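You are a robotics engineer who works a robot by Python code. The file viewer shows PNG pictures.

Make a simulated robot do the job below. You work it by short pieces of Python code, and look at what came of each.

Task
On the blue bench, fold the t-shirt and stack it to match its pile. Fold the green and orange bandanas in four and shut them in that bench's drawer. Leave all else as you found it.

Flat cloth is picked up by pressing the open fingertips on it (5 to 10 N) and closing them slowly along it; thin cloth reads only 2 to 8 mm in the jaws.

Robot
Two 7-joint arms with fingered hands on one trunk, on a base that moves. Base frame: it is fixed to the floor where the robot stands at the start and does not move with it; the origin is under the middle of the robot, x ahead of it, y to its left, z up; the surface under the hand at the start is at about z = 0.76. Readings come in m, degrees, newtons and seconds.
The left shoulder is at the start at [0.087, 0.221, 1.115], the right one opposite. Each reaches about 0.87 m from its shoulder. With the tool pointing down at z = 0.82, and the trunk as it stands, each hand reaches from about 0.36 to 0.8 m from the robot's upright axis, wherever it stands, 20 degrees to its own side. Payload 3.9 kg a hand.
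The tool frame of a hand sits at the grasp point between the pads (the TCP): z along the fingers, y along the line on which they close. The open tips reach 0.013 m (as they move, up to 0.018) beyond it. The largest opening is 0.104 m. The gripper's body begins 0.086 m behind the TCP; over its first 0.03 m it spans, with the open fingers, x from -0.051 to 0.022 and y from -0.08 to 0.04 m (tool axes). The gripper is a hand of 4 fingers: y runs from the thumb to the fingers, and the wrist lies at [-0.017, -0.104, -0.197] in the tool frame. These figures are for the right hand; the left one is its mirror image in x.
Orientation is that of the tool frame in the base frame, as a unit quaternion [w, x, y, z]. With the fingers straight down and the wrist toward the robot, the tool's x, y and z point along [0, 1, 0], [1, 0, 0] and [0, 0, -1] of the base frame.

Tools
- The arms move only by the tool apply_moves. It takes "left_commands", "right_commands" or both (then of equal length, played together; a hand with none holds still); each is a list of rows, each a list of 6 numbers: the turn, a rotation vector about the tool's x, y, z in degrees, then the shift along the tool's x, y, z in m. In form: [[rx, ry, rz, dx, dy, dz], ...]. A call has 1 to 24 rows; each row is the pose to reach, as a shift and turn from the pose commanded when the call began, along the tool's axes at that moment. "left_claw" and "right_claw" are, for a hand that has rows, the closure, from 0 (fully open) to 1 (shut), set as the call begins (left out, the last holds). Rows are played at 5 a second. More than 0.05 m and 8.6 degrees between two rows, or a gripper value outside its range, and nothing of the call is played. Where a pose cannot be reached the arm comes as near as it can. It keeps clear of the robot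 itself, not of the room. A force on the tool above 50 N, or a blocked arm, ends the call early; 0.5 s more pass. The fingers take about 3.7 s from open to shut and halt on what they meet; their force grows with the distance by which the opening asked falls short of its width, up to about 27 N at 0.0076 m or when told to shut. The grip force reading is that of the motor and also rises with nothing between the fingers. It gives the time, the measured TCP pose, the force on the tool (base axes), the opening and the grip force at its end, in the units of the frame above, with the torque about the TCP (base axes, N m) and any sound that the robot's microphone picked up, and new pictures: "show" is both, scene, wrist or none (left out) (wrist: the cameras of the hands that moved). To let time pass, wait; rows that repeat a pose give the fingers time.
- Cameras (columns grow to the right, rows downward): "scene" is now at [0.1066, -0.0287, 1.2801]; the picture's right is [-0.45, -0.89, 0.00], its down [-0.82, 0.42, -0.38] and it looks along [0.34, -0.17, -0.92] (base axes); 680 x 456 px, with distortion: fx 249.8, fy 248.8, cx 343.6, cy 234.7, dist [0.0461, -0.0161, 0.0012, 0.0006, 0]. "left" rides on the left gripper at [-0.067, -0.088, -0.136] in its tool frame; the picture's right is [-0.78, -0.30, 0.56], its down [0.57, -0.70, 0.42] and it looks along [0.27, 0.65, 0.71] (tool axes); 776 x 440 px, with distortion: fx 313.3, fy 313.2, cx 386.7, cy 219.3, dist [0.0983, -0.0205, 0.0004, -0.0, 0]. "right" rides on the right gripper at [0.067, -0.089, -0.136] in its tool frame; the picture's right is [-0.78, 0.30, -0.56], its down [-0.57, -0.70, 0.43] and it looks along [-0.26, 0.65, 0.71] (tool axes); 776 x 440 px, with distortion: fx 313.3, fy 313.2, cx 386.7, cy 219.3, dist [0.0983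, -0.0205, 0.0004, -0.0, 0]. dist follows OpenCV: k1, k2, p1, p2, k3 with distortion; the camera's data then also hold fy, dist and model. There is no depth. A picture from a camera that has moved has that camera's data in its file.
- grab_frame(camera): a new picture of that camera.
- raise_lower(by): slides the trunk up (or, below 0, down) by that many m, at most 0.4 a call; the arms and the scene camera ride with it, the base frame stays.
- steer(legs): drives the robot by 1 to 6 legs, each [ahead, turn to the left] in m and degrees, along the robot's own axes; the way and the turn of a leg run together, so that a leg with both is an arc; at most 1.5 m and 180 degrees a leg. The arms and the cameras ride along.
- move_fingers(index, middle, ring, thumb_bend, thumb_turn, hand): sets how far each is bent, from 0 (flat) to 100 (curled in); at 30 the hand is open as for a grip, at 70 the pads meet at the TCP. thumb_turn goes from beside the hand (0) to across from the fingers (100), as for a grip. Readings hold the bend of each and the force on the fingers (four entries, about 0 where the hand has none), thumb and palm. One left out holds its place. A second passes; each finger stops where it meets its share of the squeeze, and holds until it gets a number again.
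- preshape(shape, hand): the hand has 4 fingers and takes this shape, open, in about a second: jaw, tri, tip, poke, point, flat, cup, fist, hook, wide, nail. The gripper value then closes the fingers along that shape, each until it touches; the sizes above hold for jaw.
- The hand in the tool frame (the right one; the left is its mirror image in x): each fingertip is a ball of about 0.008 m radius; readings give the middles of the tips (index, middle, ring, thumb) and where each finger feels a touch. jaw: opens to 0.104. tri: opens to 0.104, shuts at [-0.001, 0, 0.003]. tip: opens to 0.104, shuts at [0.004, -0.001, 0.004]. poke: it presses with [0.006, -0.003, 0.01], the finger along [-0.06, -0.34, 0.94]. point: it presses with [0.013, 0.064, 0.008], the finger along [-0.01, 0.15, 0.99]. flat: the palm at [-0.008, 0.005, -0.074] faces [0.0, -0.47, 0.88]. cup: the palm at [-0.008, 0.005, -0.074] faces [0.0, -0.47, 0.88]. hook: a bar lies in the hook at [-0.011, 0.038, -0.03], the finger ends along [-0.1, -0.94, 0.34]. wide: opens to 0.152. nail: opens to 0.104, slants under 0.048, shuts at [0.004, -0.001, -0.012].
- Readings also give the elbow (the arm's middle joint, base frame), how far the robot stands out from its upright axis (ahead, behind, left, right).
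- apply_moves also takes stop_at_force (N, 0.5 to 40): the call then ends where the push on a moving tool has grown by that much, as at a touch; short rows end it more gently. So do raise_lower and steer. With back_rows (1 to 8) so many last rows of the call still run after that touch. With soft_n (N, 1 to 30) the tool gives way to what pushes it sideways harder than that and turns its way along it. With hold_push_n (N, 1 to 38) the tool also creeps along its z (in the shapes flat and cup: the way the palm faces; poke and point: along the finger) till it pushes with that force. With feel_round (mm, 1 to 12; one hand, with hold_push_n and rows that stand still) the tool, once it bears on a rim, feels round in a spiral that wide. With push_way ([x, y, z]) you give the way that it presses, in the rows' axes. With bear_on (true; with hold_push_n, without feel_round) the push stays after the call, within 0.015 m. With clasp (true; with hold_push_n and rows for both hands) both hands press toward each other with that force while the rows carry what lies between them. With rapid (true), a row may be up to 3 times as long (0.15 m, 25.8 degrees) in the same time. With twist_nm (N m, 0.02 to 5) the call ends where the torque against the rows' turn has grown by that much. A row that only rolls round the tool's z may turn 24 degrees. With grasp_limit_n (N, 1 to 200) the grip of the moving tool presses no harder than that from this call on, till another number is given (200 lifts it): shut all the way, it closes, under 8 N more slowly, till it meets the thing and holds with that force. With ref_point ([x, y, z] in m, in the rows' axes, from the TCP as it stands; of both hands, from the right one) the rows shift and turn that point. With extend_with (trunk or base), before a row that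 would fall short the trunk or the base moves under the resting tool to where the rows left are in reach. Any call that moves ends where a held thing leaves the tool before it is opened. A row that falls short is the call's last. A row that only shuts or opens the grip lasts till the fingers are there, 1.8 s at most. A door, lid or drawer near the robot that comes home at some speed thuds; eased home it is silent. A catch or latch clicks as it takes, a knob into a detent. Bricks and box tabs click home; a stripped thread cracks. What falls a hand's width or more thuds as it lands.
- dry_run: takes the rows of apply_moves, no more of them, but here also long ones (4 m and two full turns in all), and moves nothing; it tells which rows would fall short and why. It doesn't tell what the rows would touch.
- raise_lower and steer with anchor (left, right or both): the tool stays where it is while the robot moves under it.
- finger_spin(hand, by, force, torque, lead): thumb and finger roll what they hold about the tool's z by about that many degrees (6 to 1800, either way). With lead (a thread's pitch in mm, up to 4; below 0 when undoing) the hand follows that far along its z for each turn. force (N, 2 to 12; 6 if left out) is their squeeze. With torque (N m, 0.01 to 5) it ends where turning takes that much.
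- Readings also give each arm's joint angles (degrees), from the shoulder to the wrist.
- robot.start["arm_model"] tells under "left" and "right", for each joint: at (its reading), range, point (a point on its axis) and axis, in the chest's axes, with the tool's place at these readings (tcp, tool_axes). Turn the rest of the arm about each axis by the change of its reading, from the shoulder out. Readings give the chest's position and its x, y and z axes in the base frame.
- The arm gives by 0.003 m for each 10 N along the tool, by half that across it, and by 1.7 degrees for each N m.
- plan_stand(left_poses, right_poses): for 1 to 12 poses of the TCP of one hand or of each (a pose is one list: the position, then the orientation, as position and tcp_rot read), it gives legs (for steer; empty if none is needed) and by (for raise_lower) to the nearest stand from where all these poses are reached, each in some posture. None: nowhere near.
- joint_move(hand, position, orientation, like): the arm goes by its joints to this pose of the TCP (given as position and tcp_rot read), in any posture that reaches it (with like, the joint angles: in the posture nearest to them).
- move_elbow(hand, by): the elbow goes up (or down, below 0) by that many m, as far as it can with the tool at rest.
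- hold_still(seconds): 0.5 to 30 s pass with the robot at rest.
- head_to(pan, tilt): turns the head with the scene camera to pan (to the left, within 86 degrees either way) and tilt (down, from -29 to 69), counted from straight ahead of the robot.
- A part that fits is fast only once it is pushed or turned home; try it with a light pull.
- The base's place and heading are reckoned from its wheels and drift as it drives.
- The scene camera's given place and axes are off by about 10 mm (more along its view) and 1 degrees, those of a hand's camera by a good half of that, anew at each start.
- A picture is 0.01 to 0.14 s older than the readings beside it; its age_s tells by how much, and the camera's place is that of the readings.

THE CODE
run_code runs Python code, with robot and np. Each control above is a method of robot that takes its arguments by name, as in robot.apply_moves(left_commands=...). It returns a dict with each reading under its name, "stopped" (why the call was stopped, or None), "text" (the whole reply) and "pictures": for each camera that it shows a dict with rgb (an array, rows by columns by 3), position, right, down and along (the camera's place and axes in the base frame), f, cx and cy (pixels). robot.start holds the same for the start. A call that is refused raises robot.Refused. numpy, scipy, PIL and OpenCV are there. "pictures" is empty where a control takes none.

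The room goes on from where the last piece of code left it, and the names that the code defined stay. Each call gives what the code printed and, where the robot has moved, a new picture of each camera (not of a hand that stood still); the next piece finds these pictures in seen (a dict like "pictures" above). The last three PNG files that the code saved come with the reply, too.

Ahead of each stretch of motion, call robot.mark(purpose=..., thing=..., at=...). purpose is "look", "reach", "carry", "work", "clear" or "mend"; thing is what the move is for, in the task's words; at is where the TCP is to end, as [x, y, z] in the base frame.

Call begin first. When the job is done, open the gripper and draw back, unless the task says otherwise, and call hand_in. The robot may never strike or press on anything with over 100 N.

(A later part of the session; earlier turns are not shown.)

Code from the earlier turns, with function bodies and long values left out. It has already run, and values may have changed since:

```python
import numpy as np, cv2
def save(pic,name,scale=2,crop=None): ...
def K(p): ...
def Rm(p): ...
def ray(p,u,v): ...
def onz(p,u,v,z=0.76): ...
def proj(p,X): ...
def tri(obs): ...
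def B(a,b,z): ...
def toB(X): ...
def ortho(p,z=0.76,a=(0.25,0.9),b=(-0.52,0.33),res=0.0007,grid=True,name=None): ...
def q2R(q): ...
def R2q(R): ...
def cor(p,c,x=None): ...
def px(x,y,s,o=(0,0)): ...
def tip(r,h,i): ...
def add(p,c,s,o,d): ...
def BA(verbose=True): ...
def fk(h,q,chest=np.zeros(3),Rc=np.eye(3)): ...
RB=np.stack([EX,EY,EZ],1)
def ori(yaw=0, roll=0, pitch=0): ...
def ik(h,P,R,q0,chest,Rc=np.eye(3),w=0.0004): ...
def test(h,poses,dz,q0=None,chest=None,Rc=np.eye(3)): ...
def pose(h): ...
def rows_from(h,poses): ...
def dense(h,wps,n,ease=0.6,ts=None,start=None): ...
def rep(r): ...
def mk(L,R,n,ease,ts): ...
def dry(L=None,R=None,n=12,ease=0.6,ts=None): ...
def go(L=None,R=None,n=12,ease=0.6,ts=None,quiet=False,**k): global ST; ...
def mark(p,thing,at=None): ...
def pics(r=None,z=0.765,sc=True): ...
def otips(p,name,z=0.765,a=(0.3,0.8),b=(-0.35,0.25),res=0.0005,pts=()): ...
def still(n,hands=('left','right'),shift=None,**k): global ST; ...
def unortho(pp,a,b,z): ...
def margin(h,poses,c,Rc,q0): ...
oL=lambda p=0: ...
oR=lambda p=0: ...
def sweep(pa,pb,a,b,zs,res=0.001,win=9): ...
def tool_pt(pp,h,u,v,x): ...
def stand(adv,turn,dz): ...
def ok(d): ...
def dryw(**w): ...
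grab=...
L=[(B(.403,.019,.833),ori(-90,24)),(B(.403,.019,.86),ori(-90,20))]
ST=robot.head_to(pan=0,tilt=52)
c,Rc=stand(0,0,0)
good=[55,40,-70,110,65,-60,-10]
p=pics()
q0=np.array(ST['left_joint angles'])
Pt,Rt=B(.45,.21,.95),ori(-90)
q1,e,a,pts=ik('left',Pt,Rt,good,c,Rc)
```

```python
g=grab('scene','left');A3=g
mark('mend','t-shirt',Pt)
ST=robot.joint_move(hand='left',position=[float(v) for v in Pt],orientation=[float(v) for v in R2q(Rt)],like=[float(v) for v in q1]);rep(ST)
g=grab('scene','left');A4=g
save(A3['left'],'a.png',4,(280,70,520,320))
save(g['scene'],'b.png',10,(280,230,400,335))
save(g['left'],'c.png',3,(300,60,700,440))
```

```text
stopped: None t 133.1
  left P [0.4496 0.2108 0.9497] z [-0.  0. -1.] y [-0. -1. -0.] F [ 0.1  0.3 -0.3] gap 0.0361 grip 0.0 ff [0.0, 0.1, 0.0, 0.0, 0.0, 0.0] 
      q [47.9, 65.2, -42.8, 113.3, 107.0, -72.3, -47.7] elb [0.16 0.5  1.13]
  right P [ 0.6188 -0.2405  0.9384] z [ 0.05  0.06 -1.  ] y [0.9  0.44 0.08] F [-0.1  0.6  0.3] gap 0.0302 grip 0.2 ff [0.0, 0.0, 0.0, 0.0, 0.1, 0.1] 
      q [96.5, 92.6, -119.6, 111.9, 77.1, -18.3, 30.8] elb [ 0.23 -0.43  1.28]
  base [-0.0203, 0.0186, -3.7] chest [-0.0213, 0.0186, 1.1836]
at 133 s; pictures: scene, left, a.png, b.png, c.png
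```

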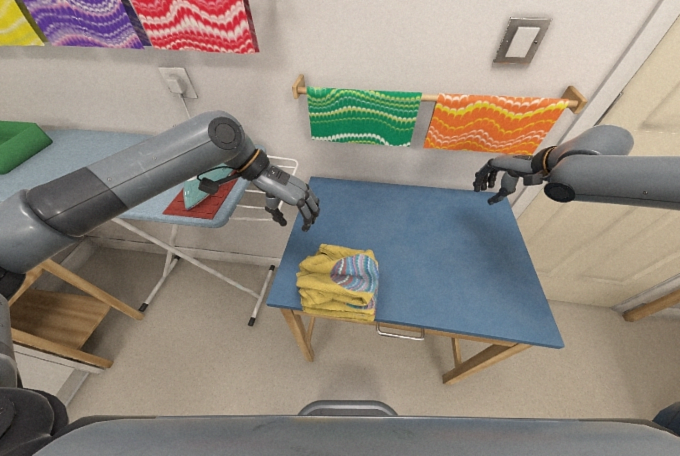

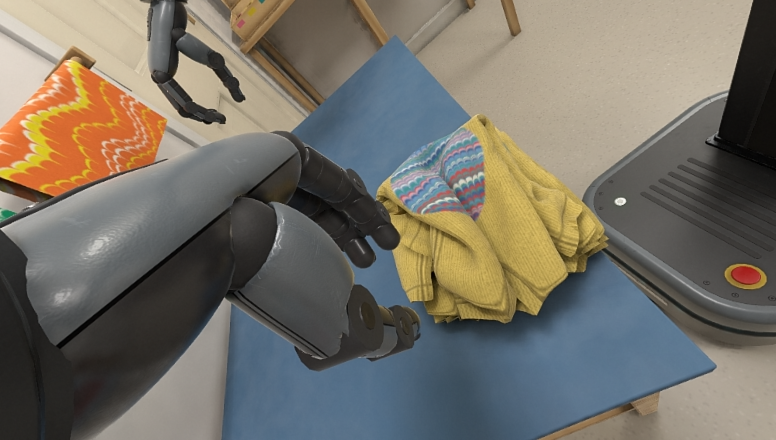

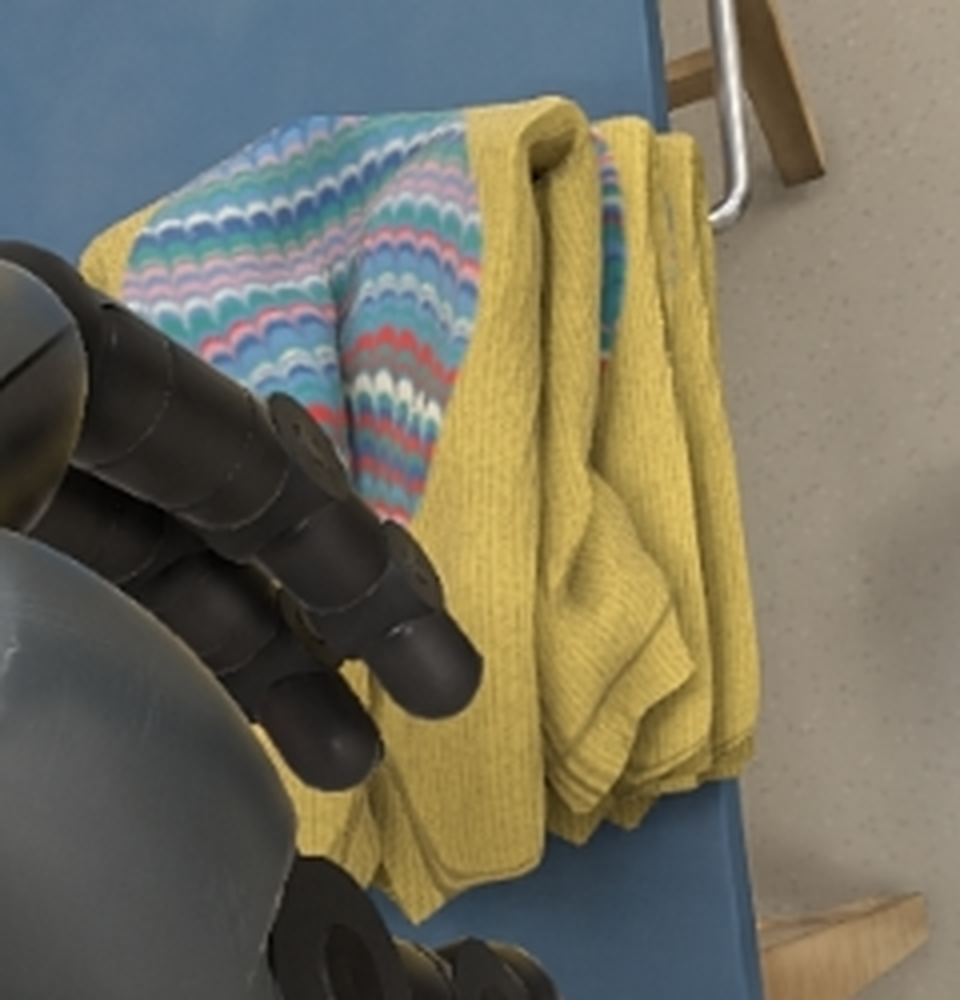

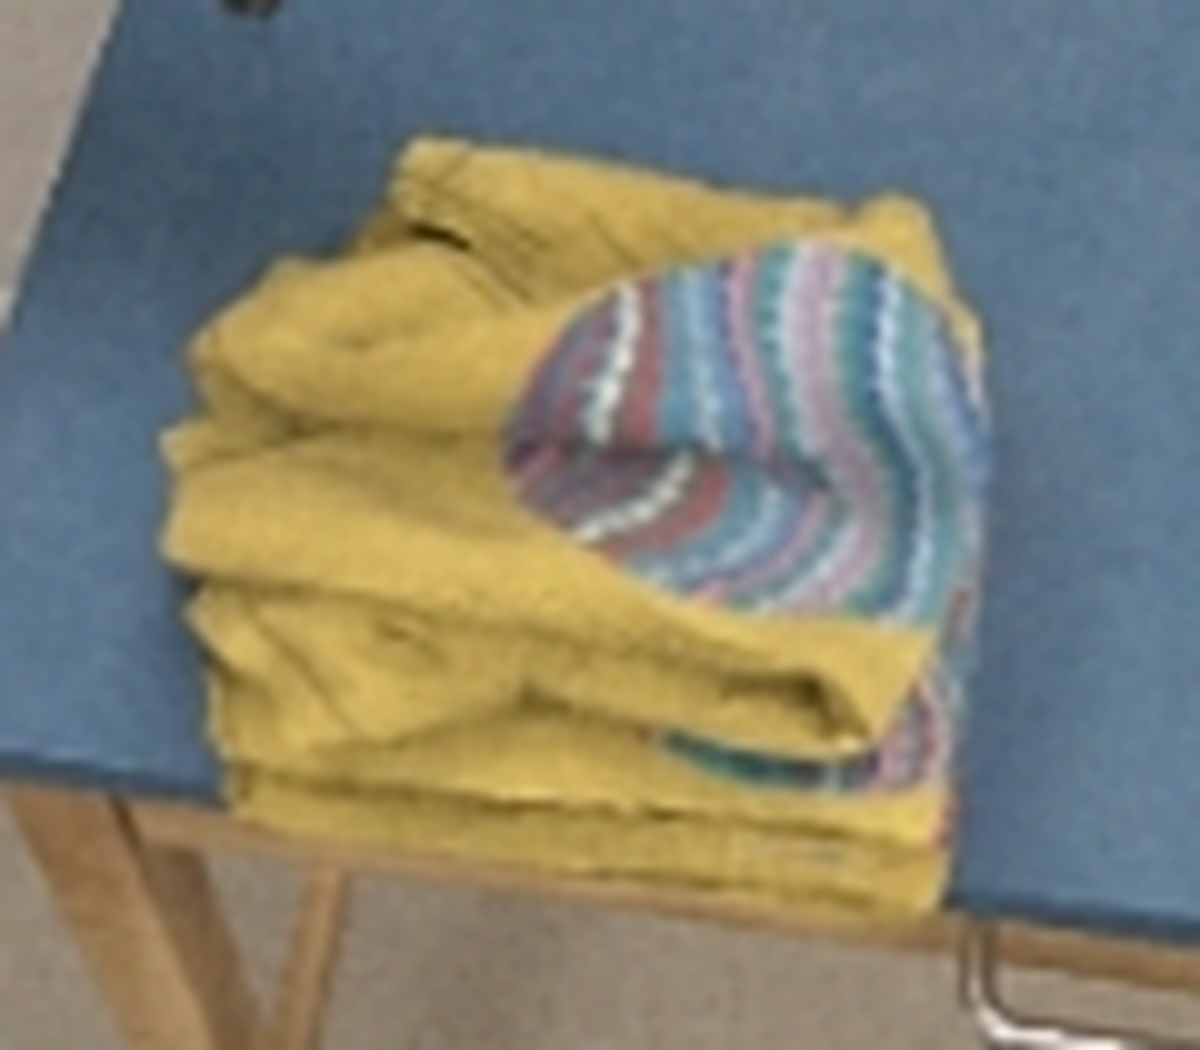

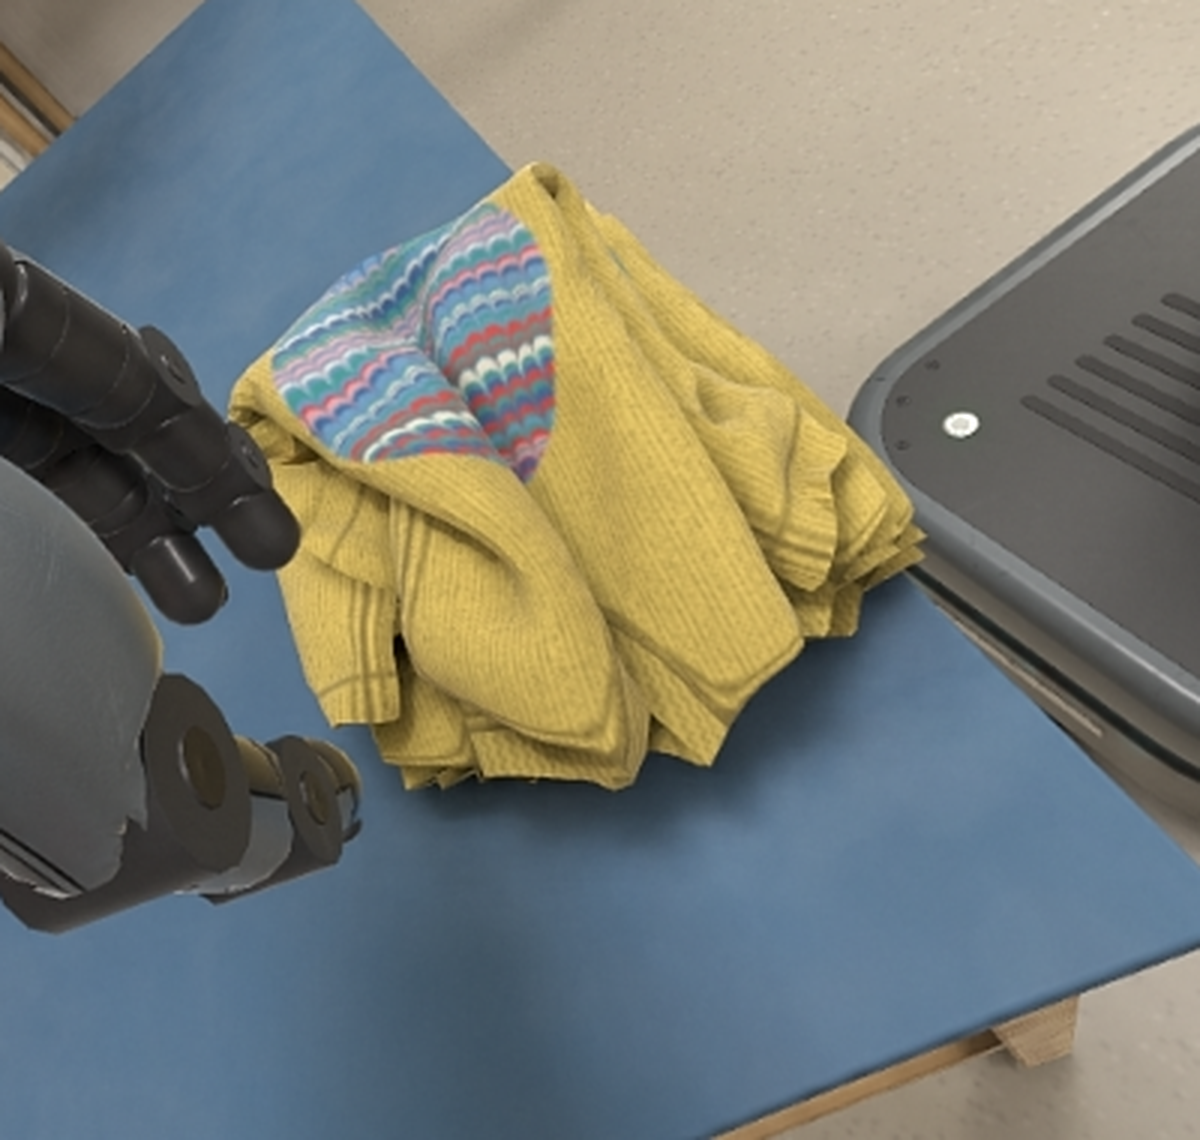

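```python
cl=lambda x,y:(A4['left'],*px(x,y,3,(300,60)))
cs=lambda x,y:(A4['scene'],*px(x,y,10,(280,230)))
c3=lambda x,y:(A3['left'],*px(x,y,4,(280,70)))
for n,ob in [('near shoulder corner',[cl(803,641),cs(165,552),c3(541,862)]),('near collar pt',[cl(712,765),cs(162,432),c3(418,922)]),('far corner',[cl(615,748),cs(190,350)]),('nose near',[cl(535,163),cs(868,742),c3(555,97)]),('far hem corner',[cl(335,725),cs(412,140)]),('print tip',[cl(528,482),cs(503,455)]),('pile near shoulder',[cl(912,520),cs(222,762)]),('nose far',[cl(232,400),cs(905,197)])]:
    X,e=tri(ob);print(n,toB(X),np.round(e,4))
otips(A4['left'],'a.png',z=.83,a=(.28,.56),b=(-.03,.28),res=.0003)
otips(A4['scene'],'b.png',z=.76,a=(.28,.88),b=(-.46,.32),res=.0007)
```

```text
near shoulder corner [0.3616 0.2042 0.8011] [0.004  0.0069 0.006 ]
near collar pt [0.4019 0.2177 0.7885] [0.0045 0.0068 0.0055]
far corner [0.4194 0.2114 0.8125] [0.0026 0.0026]
nose near [0.3263 0.023  0.8346] [0.0027 0.0033 0.0051]
far hem corner [0.4921 0.1649 0.8182] [0.0013 0.0013]
print tip [0.3978 0.124  0.8147] [0.0035 0.0035]
pile near shoulder [0.3196 0.1838 0.7846] [0.0052 0.0052]
nose far [0.475  0.0286 0.8385] [0.0034 0.0034]
at 133 s; pictures: a.png, b.png
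```

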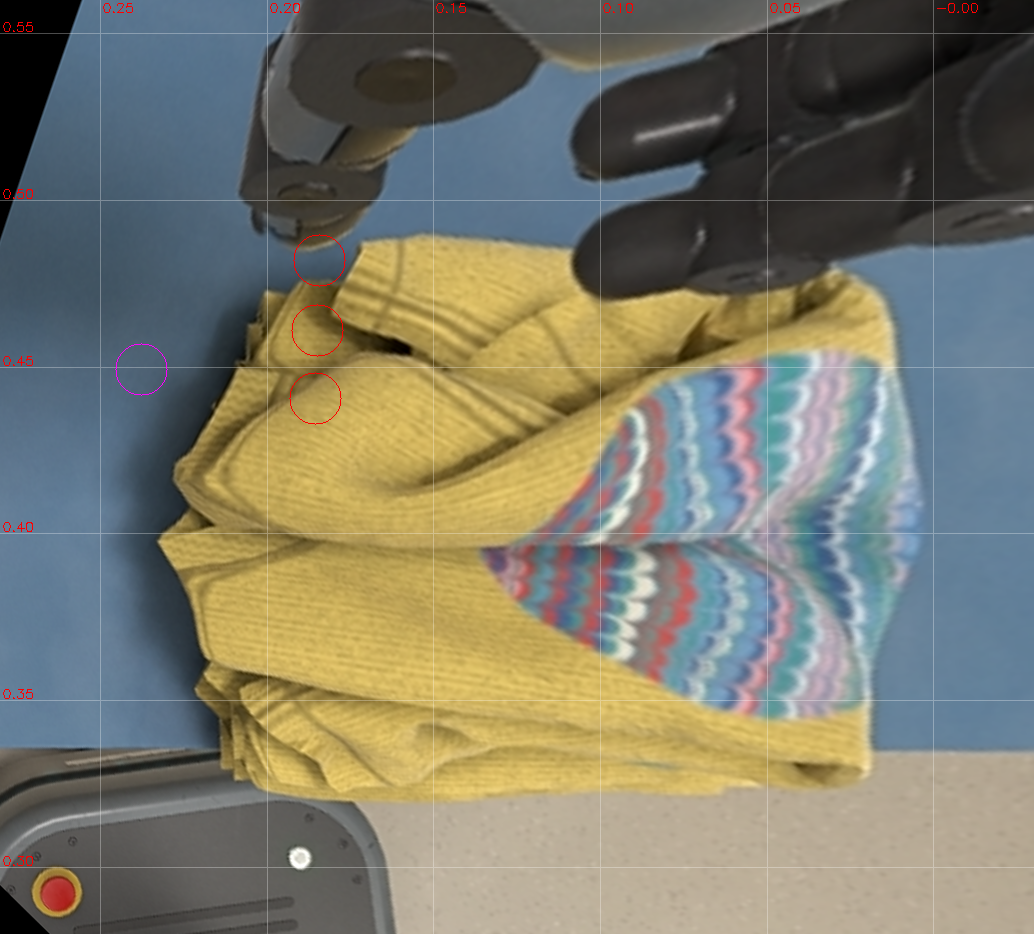

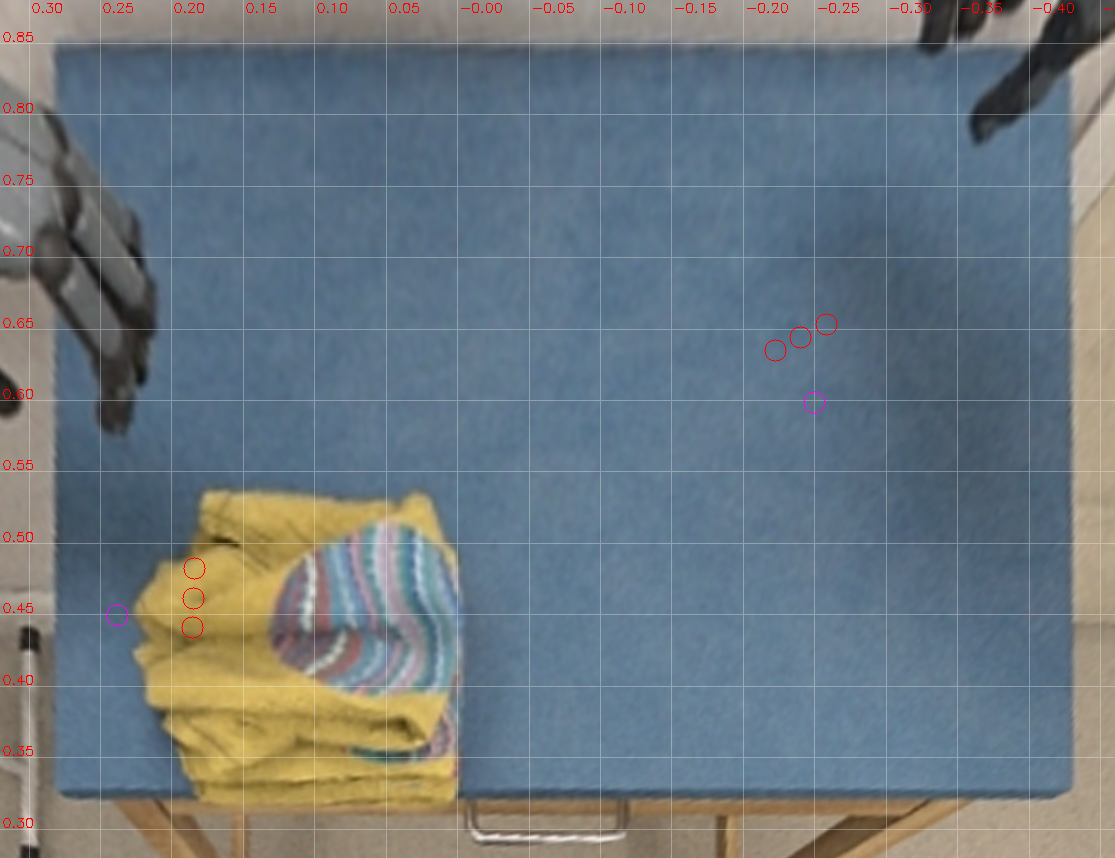

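```python
for n,ob in [('near shoulder corner',[cl(803,641),c3(541,862)]),('near collar pt',[cl(712,765),c3(418,922)]),('nose near',[cl(535,163),c3(555,97)]),('near hem tip',[cl(846,437),c3(694,668)]),('near hem corner',[cl(815,590),c3(590,812)]),('far corner',[cl(615,748),c3(368,885)])]:
    X,e=tri(ob);print(n,toB(X),np.round(e,4))
for uv in [(222,226),(150,220),(262,150)]: print('board',toB(onz(A4['scene'],*uv,.88)))
zs=np.arange(.76,.87,.002)
Z,Sc=sweep(A3['left'],A4['left'],(.31,.45),(0.0,.24),zs,res=.0005,win=13)
for i in range(10,280,20): print('%.3f'%(.45-i*.0005),' '.join('%3d'%round((Z[i,j]-.76)*1000) if Sc[i,j]>.4 else '  .' for j in range(20,480,30)))
print('     ',' '.join('%3d'%round((.24-j*.0005)*1000) for j in range(20,480,30)))
good=ST['left_joint angles']
for yaw in (-130,-145,-160): 
    q,e,a,pts=ik('left',B(.415,.19,.825),ori(yaw),good,c,Rc);print(yaw,q.round(0),round(e,4),toB(pts[3]))
```

```text
near shoulder corner [0.3601 0.2023 0.7871] [0.0015 0.0015]
near collar pt [0.4017 0.2164 0.7758] [0.0022 0.0022]
nose near [0.3256 0.0114 0.8213] [0.0003 0.0003]
near hem tip [0.3137 0.1576 0.7902] [0.0013 0.0013]
near hem corner [0.3476 0.19   0.7817] [0.0009 0.0009]
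far corner [0.4207 0.2023 0.7741] [0.0021 0.0021]
board [0.4704 0.4169 0.88  ]
board [0.4642 0.6111 0.88  ]
board [0.8173 0.4319 0.88  ]
0.445   .   .   .  20  22   .   .   .  84  46 102   4  78  74  72  66
0.435  38   .   .  28  42   .   .  84  68   .   6  92  70  72  70  68
0.425  54   .  14   .   .  36  88  54  30   .  20  90  70  70  68  66
0.415   .   .   . 108 100 106  38  98   .   .   .  62  66  86  60  62
0.405   .  30  28  54   . 108  86 106 102  64  76  60 108  80  52  48
0.395   .  90  32  34  48  76   . 104  56  12  54  52  50  44  54  44
0.385   .   0   0  66   .   .   0   .  94  50  88  50  20  54  54  50
0.375   .   0   2   .  92   .   .  76  58   .  56  54  54  56  58  52
0.365  92   4  26   . 108  92  72  84  74  66   .   .  58  60  40  54
0.355   .  32  38  40  46   .  62   .  68   0  70  66  80  64  64  56
0.345   .  28   .  48  48  54  56  56  54  62  56  72  72  72   0  58
0.335  96  42   0  48  58  74  48  74  46  20  18  14  62  76   6  20
0.325   .   .   .   0  72  74  68  32   4  42  40  38  62  66  16   .
0.315   2  16  36 108  32   .   .  14   .  24  22  24  22  30  24   .
      230 215 200 185 170 155 140 125 110  95  80  65  50  35  20   5
-130 [ 56.  54. -66. 100. 111. -79. -88.] 0.0 [0.2158 0.4537 1.1134]
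-145 [  63.   50.  -73.   96.  114.  -84. -101.] 0.0 [0.2405 0.4354 1.1299]
-160 [  69.   47.  -80.   93.  115.  -89. -112.] 0.0 [0.2613 0.4156 1.1461]
at 133 s; pictures: none, as the robot has not moved
```

```python
def run(L=None,R=None,n=12,ease=0.6,ts=None,purpose=None,thing=None,**k):
    d=robot.dry_run(**mk(L,R,n,ease,ts))
    if not ok(d):
        print('NOT RUN:',d['text']);return False
    if purpose: mark(purpose,thing,(L or R)[-1][0])
    go(L,R,n,ease,ts,**k);return True
L=[(B(.435,.195,.91),ori(-122)),(B(.418,.183,.866),ori(-145))]
R=[(B(.48,-.10,.93),ori(62)),(B(.345,.02,.90),ori(90))]
if run(L,R,18,ts=[.5,1],purpose='mend',thing='t-shirt',left_claw=.68,right_claw=.68,show='both'):
    p=pics();A5=p
    save(p['left'],'a.png',2.2);save(p['right'],'b.png',2.2);save(p['scene'],'c.png',8,(260,200,420,340))
```

```text
stopped: None t 137.8
  left P [0.4192 0.1821 0.8661] z [ 0.01 -0.   -1.  ] y [-0.82 -0.58 -0.  ] F [0.3 0.3 0. ] gap 0.0342 grip 0.1 ff [0.0, 0.0, 0.0, 0.0, 0.0, 0.0] 
      q [53.2, 47.0, -54.5, 99.0, 106.6, -96.3, -93.5] elb [0.23 0.43 1.09]
  right P [0.3452 0.0202 0.8995] z [ 0.  0. -1.] y [0. 1. 0.] F [-0.3  0.4  0.3] gap 0.0333 grip 0.0 ff [0.0, 0.0, 0.0, 0.0, 0.0, 0.0] 
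      q [102.4, 73.1, -124.9, 143.7, 60.3, -16.3, 18.5] elb [ 0.3  -0.37  1.3 ]
  extra {"left joints allow a turn about the tool's z of": [100.0, -190.0], "right joints allow a turn about the tool's z of": [0.0, 0.0]}
  base [-0.0203, 0.0186, -3.7] chest [-0.0209, 0.0182, 1.1839]
at 138 s; pictures: scene, right, left, a.png, b.png, c.png
```

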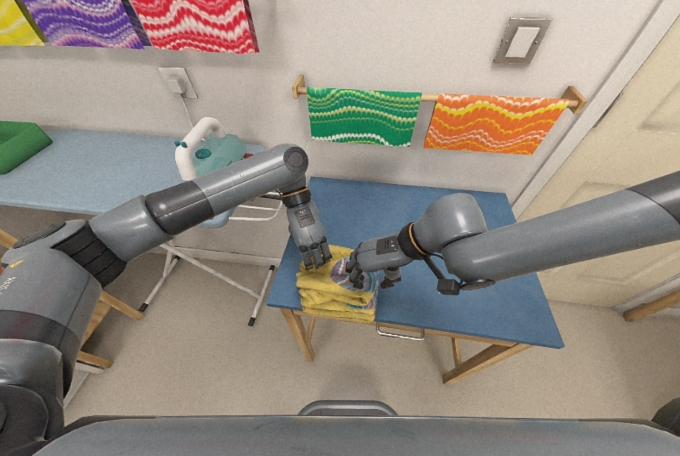

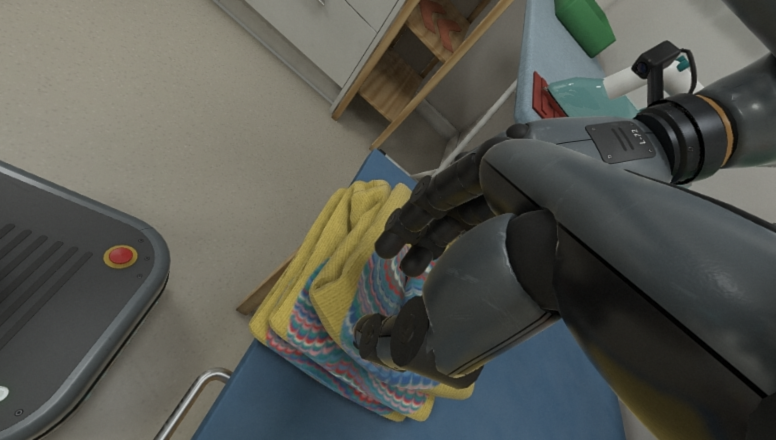

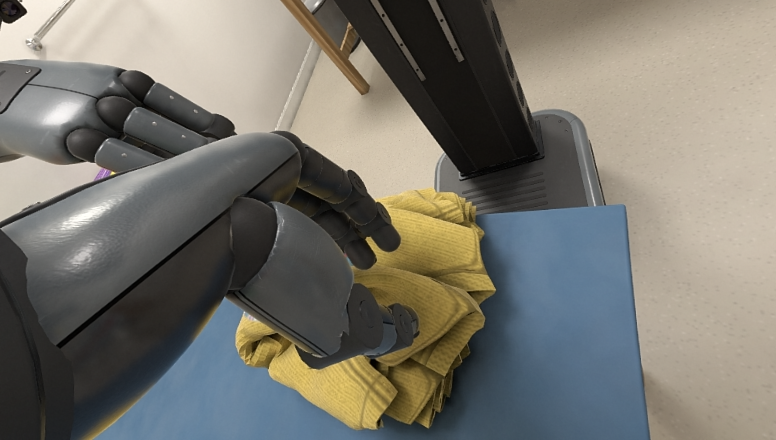

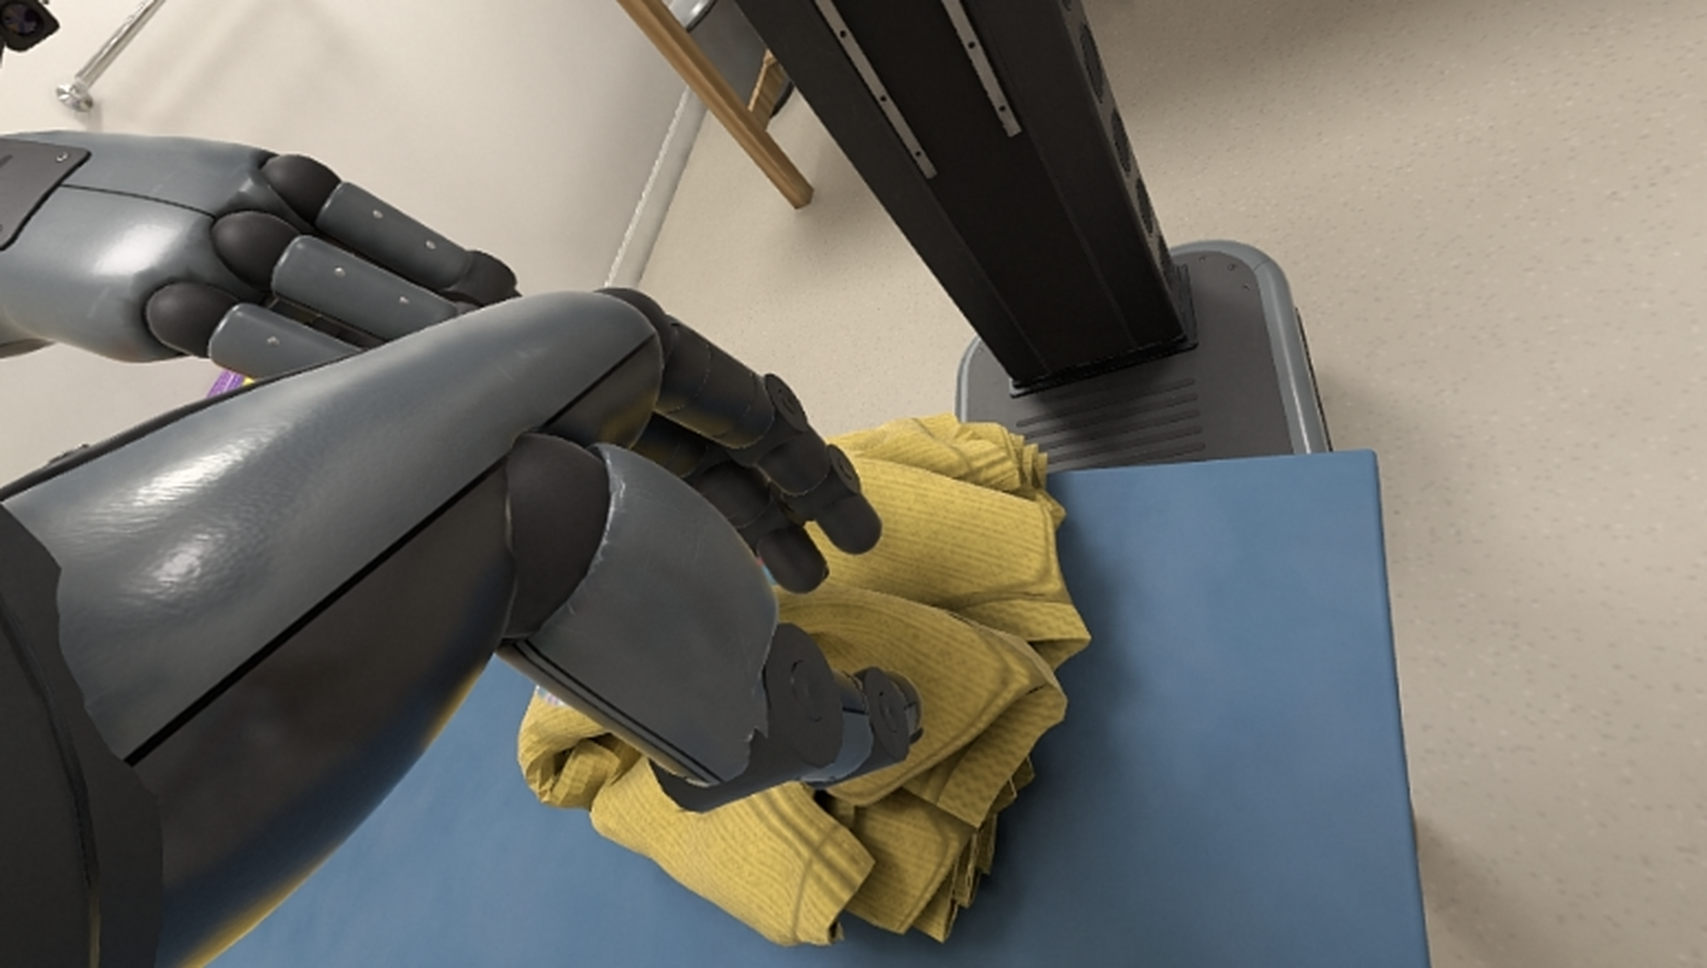

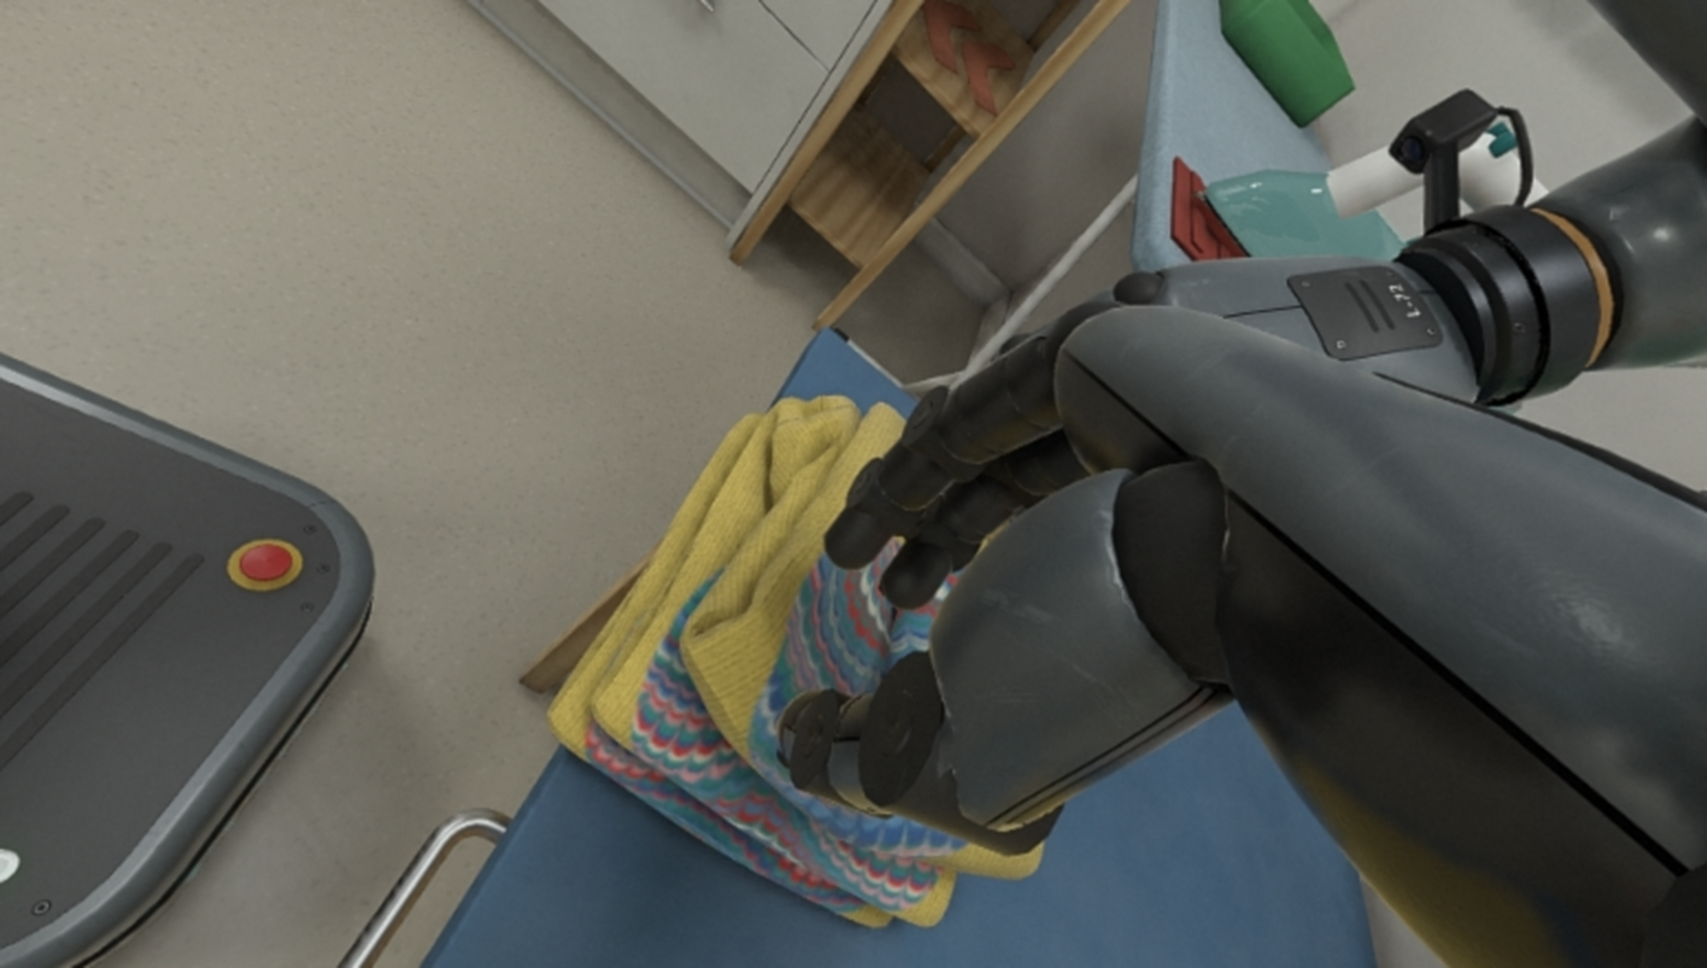

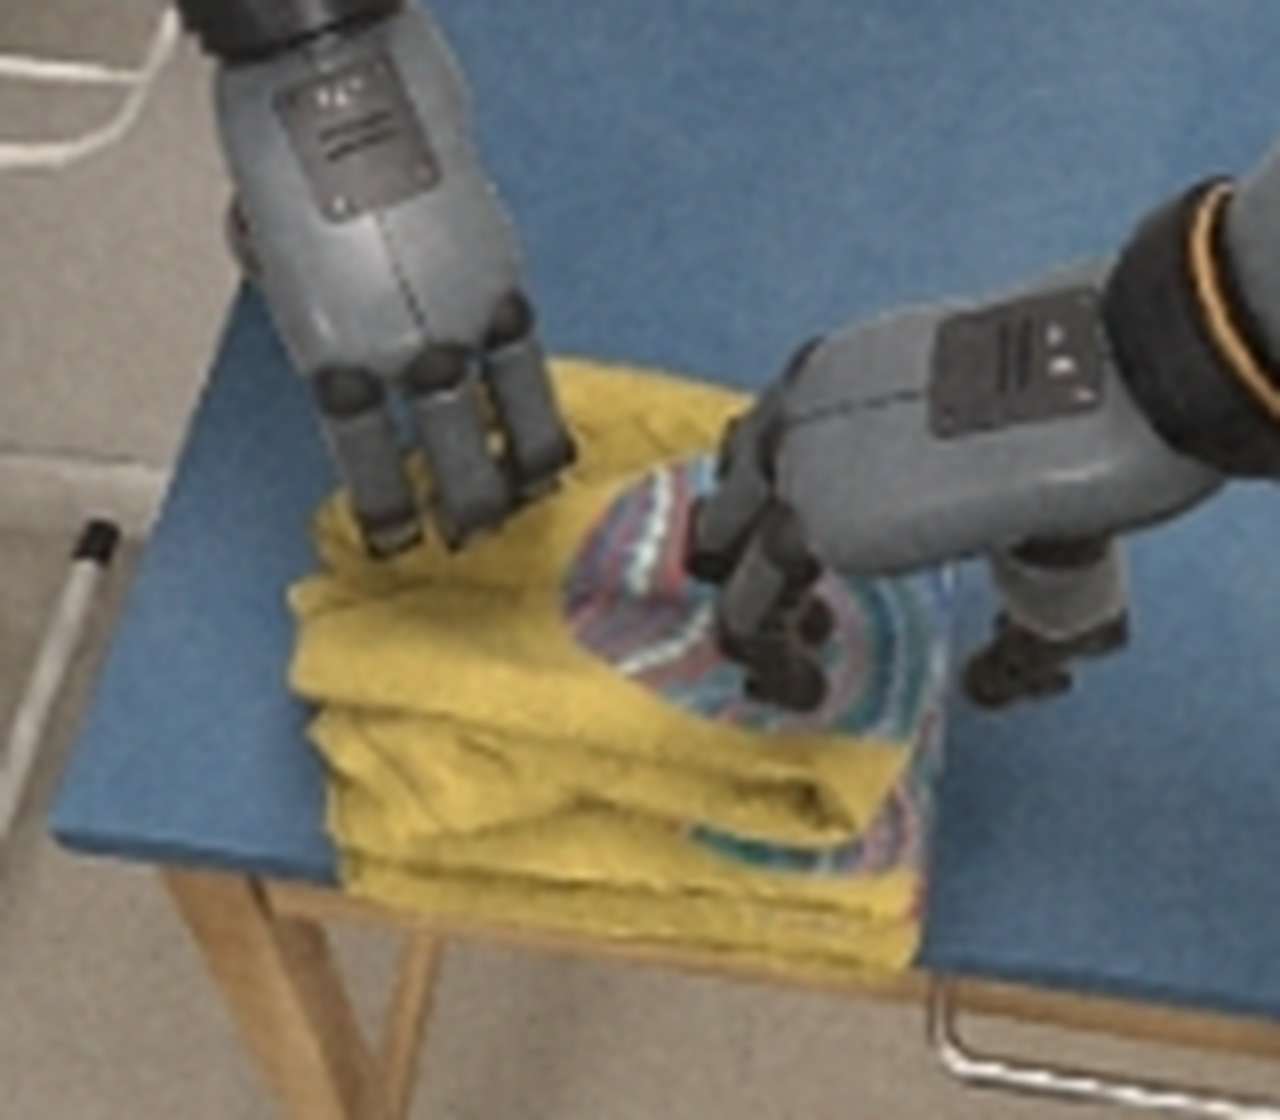

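```python
c5=lambda x,y:(A5['left'],*px(x,y,2.2))
for n,ob in [('near shoulder corner',[cl(803,641),c3(541,862),c5(1056,503),cs(165,552)]),('near collar pt',[cl(712,765),c3(418,922),c5(1090,638),cs(162,432)]),('far corner',[cl(615,748),c5(1047,680),cs(190,350)]),('far collar pt',[cl(478,778),c5(978,828)]),('far hem corner',[cl(335,725),c5(843,940),cs(412,140)]),('seam pt',[cl(600,728),c5(1025,680)])]:
    X,e=tri(ob);print(n,toB(X),np.round(e,4))
    X,e=tri([o for o in ob if o[0] is not A4['scene']]);print('    wrist only',toB(X),np.round(e,4))
otips(A5['left'],'a.png',z=.815,a=(.30,.52),b=(.08,.26),res=.0002)
otips(A4['left'],'b.png',z=.815,a=(.30,.52),b=(.08,.26),res=.0002)
```

```text
near shoulder corner [0.3614 0.2056 0.7998] [0.0024 0.0063 0.0043 0.0078]
    wrist only [0.3585 0.2042 0.7917] [0.0014 0.0033 0.0031]
near collar pt [0.4021 0.2182 0.7876] [0.0039 0.0056 0.0016 0.0071]
    wrist only [0.4004 0.2168 0.7789] [0.0021 0.0025 0.0009]
far corner [0.4201 0.2128 0.8094] [0.0026 0.0029 0.0036]
    wrist only [0.4185 0.2106 0.8   ] [0.0015 0.0015]
far collar pt [0.4613 0.1947 0.7961] [0.001 0.001]
    wrist only [0.4613 0.1947 0.7961] [0.001 0.001]
far hem corner [0.4946 0.165  0.8148] [0.0027 0.0018 0.0012]
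    wrist only [0.4997 0.1543 0.7962] [0.0003 0.0003]
seam pt [0.4191 0.2034 0.7992] [0.0016 0.0016]
    wrist only [0.4191 0.2034 0.7992] [0.0016 0.0016]
at 138 s; pictures: a.png, b.png
```

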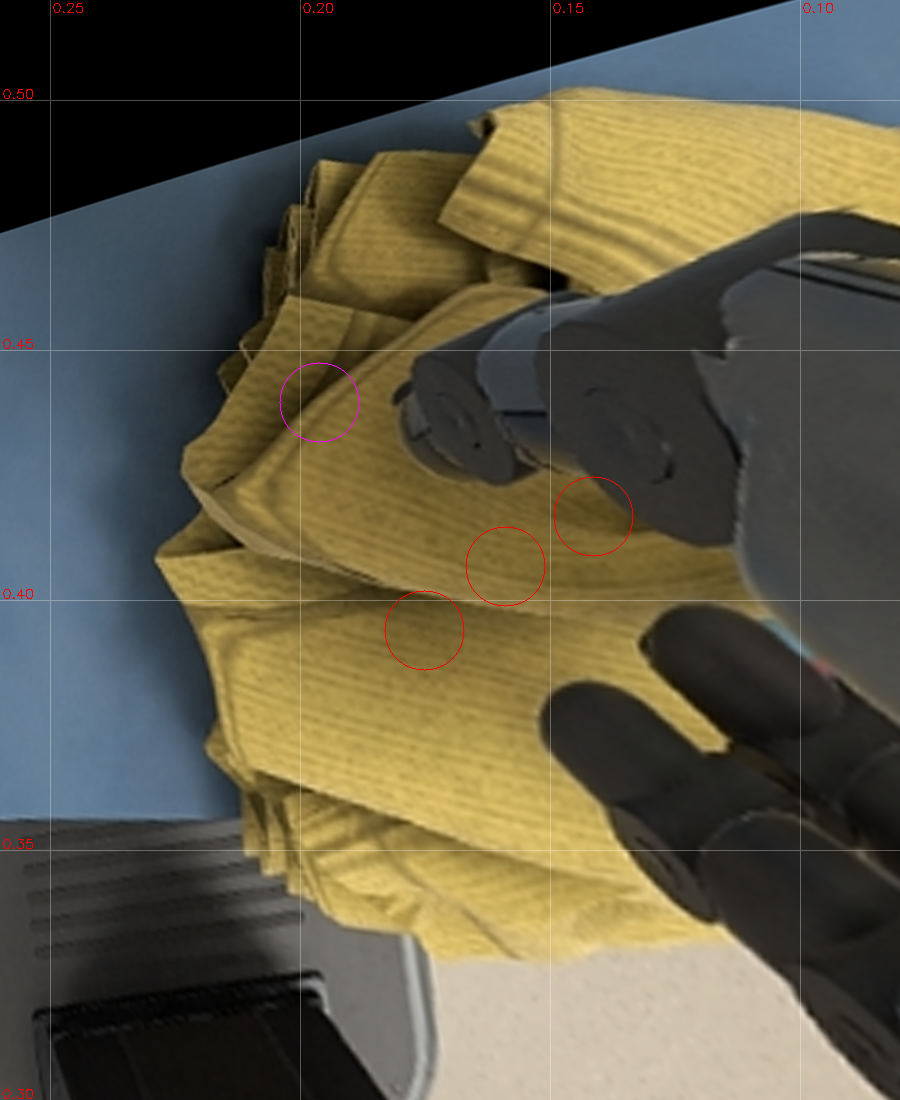

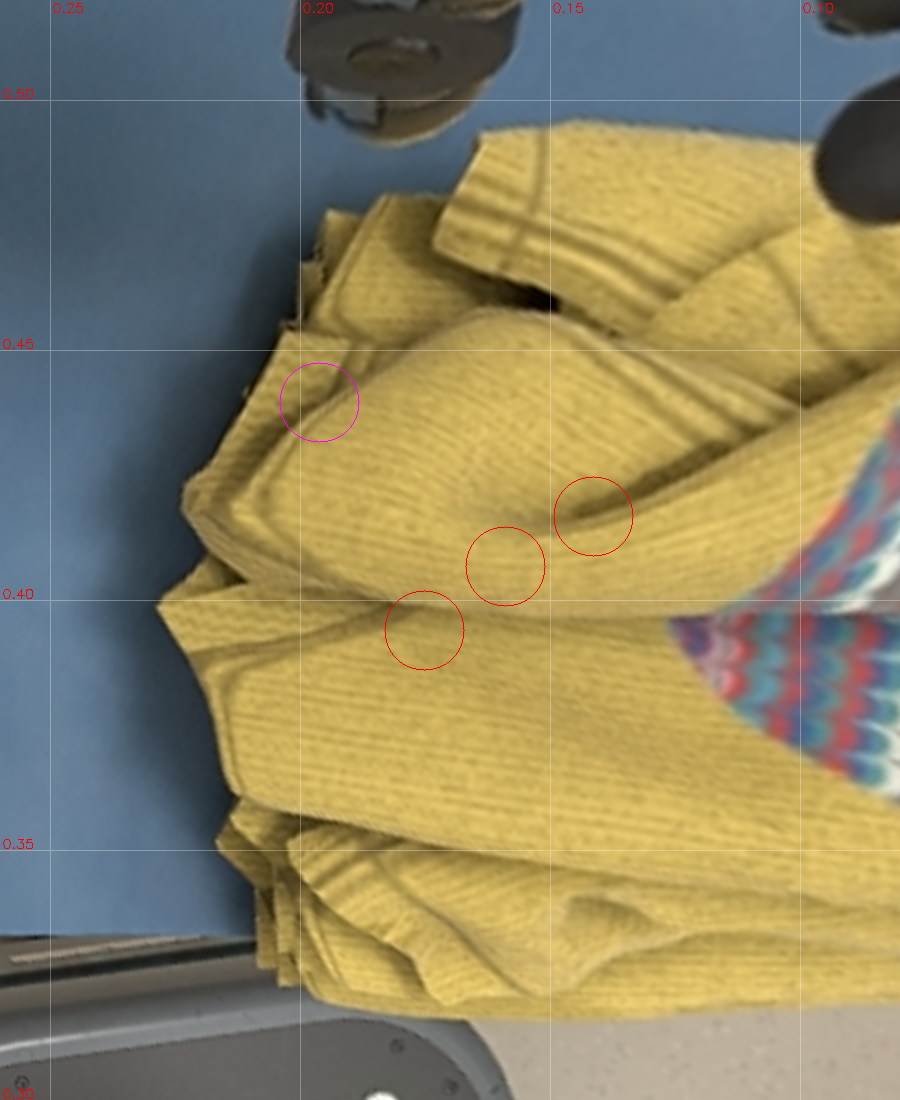

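```python
import inspect
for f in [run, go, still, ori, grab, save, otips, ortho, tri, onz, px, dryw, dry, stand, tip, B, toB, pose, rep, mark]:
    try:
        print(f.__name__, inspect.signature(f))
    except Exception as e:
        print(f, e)
P=grab('scene','left','right')
print(type(P), P.keys() if hasattr(P,'keys') else len(P))
```

```text
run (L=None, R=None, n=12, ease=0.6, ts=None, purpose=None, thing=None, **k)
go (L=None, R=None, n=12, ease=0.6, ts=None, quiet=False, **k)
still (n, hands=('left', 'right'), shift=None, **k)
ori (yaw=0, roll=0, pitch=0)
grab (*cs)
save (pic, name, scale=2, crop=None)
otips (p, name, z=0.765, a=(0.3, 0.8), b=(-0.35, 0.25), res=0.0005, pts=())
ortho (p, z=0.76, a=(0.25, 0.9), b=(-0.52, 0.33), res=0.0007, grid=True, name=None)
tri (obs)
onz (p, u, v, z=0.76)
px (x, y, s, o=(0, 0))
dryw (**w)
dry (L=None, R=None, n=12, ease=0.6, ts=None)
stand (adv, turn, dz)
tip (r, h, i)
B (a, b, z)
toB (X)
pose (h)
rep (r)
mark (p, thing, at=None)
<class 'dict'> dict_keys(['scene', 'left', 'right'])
at 138 s; pictures: none, as the robot has not moved
```

```python
save(P['scene'],'s.png',2)
save(P['left'],'l.png',2)
save(P['right'],'r.png',2)
```

```text
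at 138 s; pictures: s.png, l.png, r.png
```

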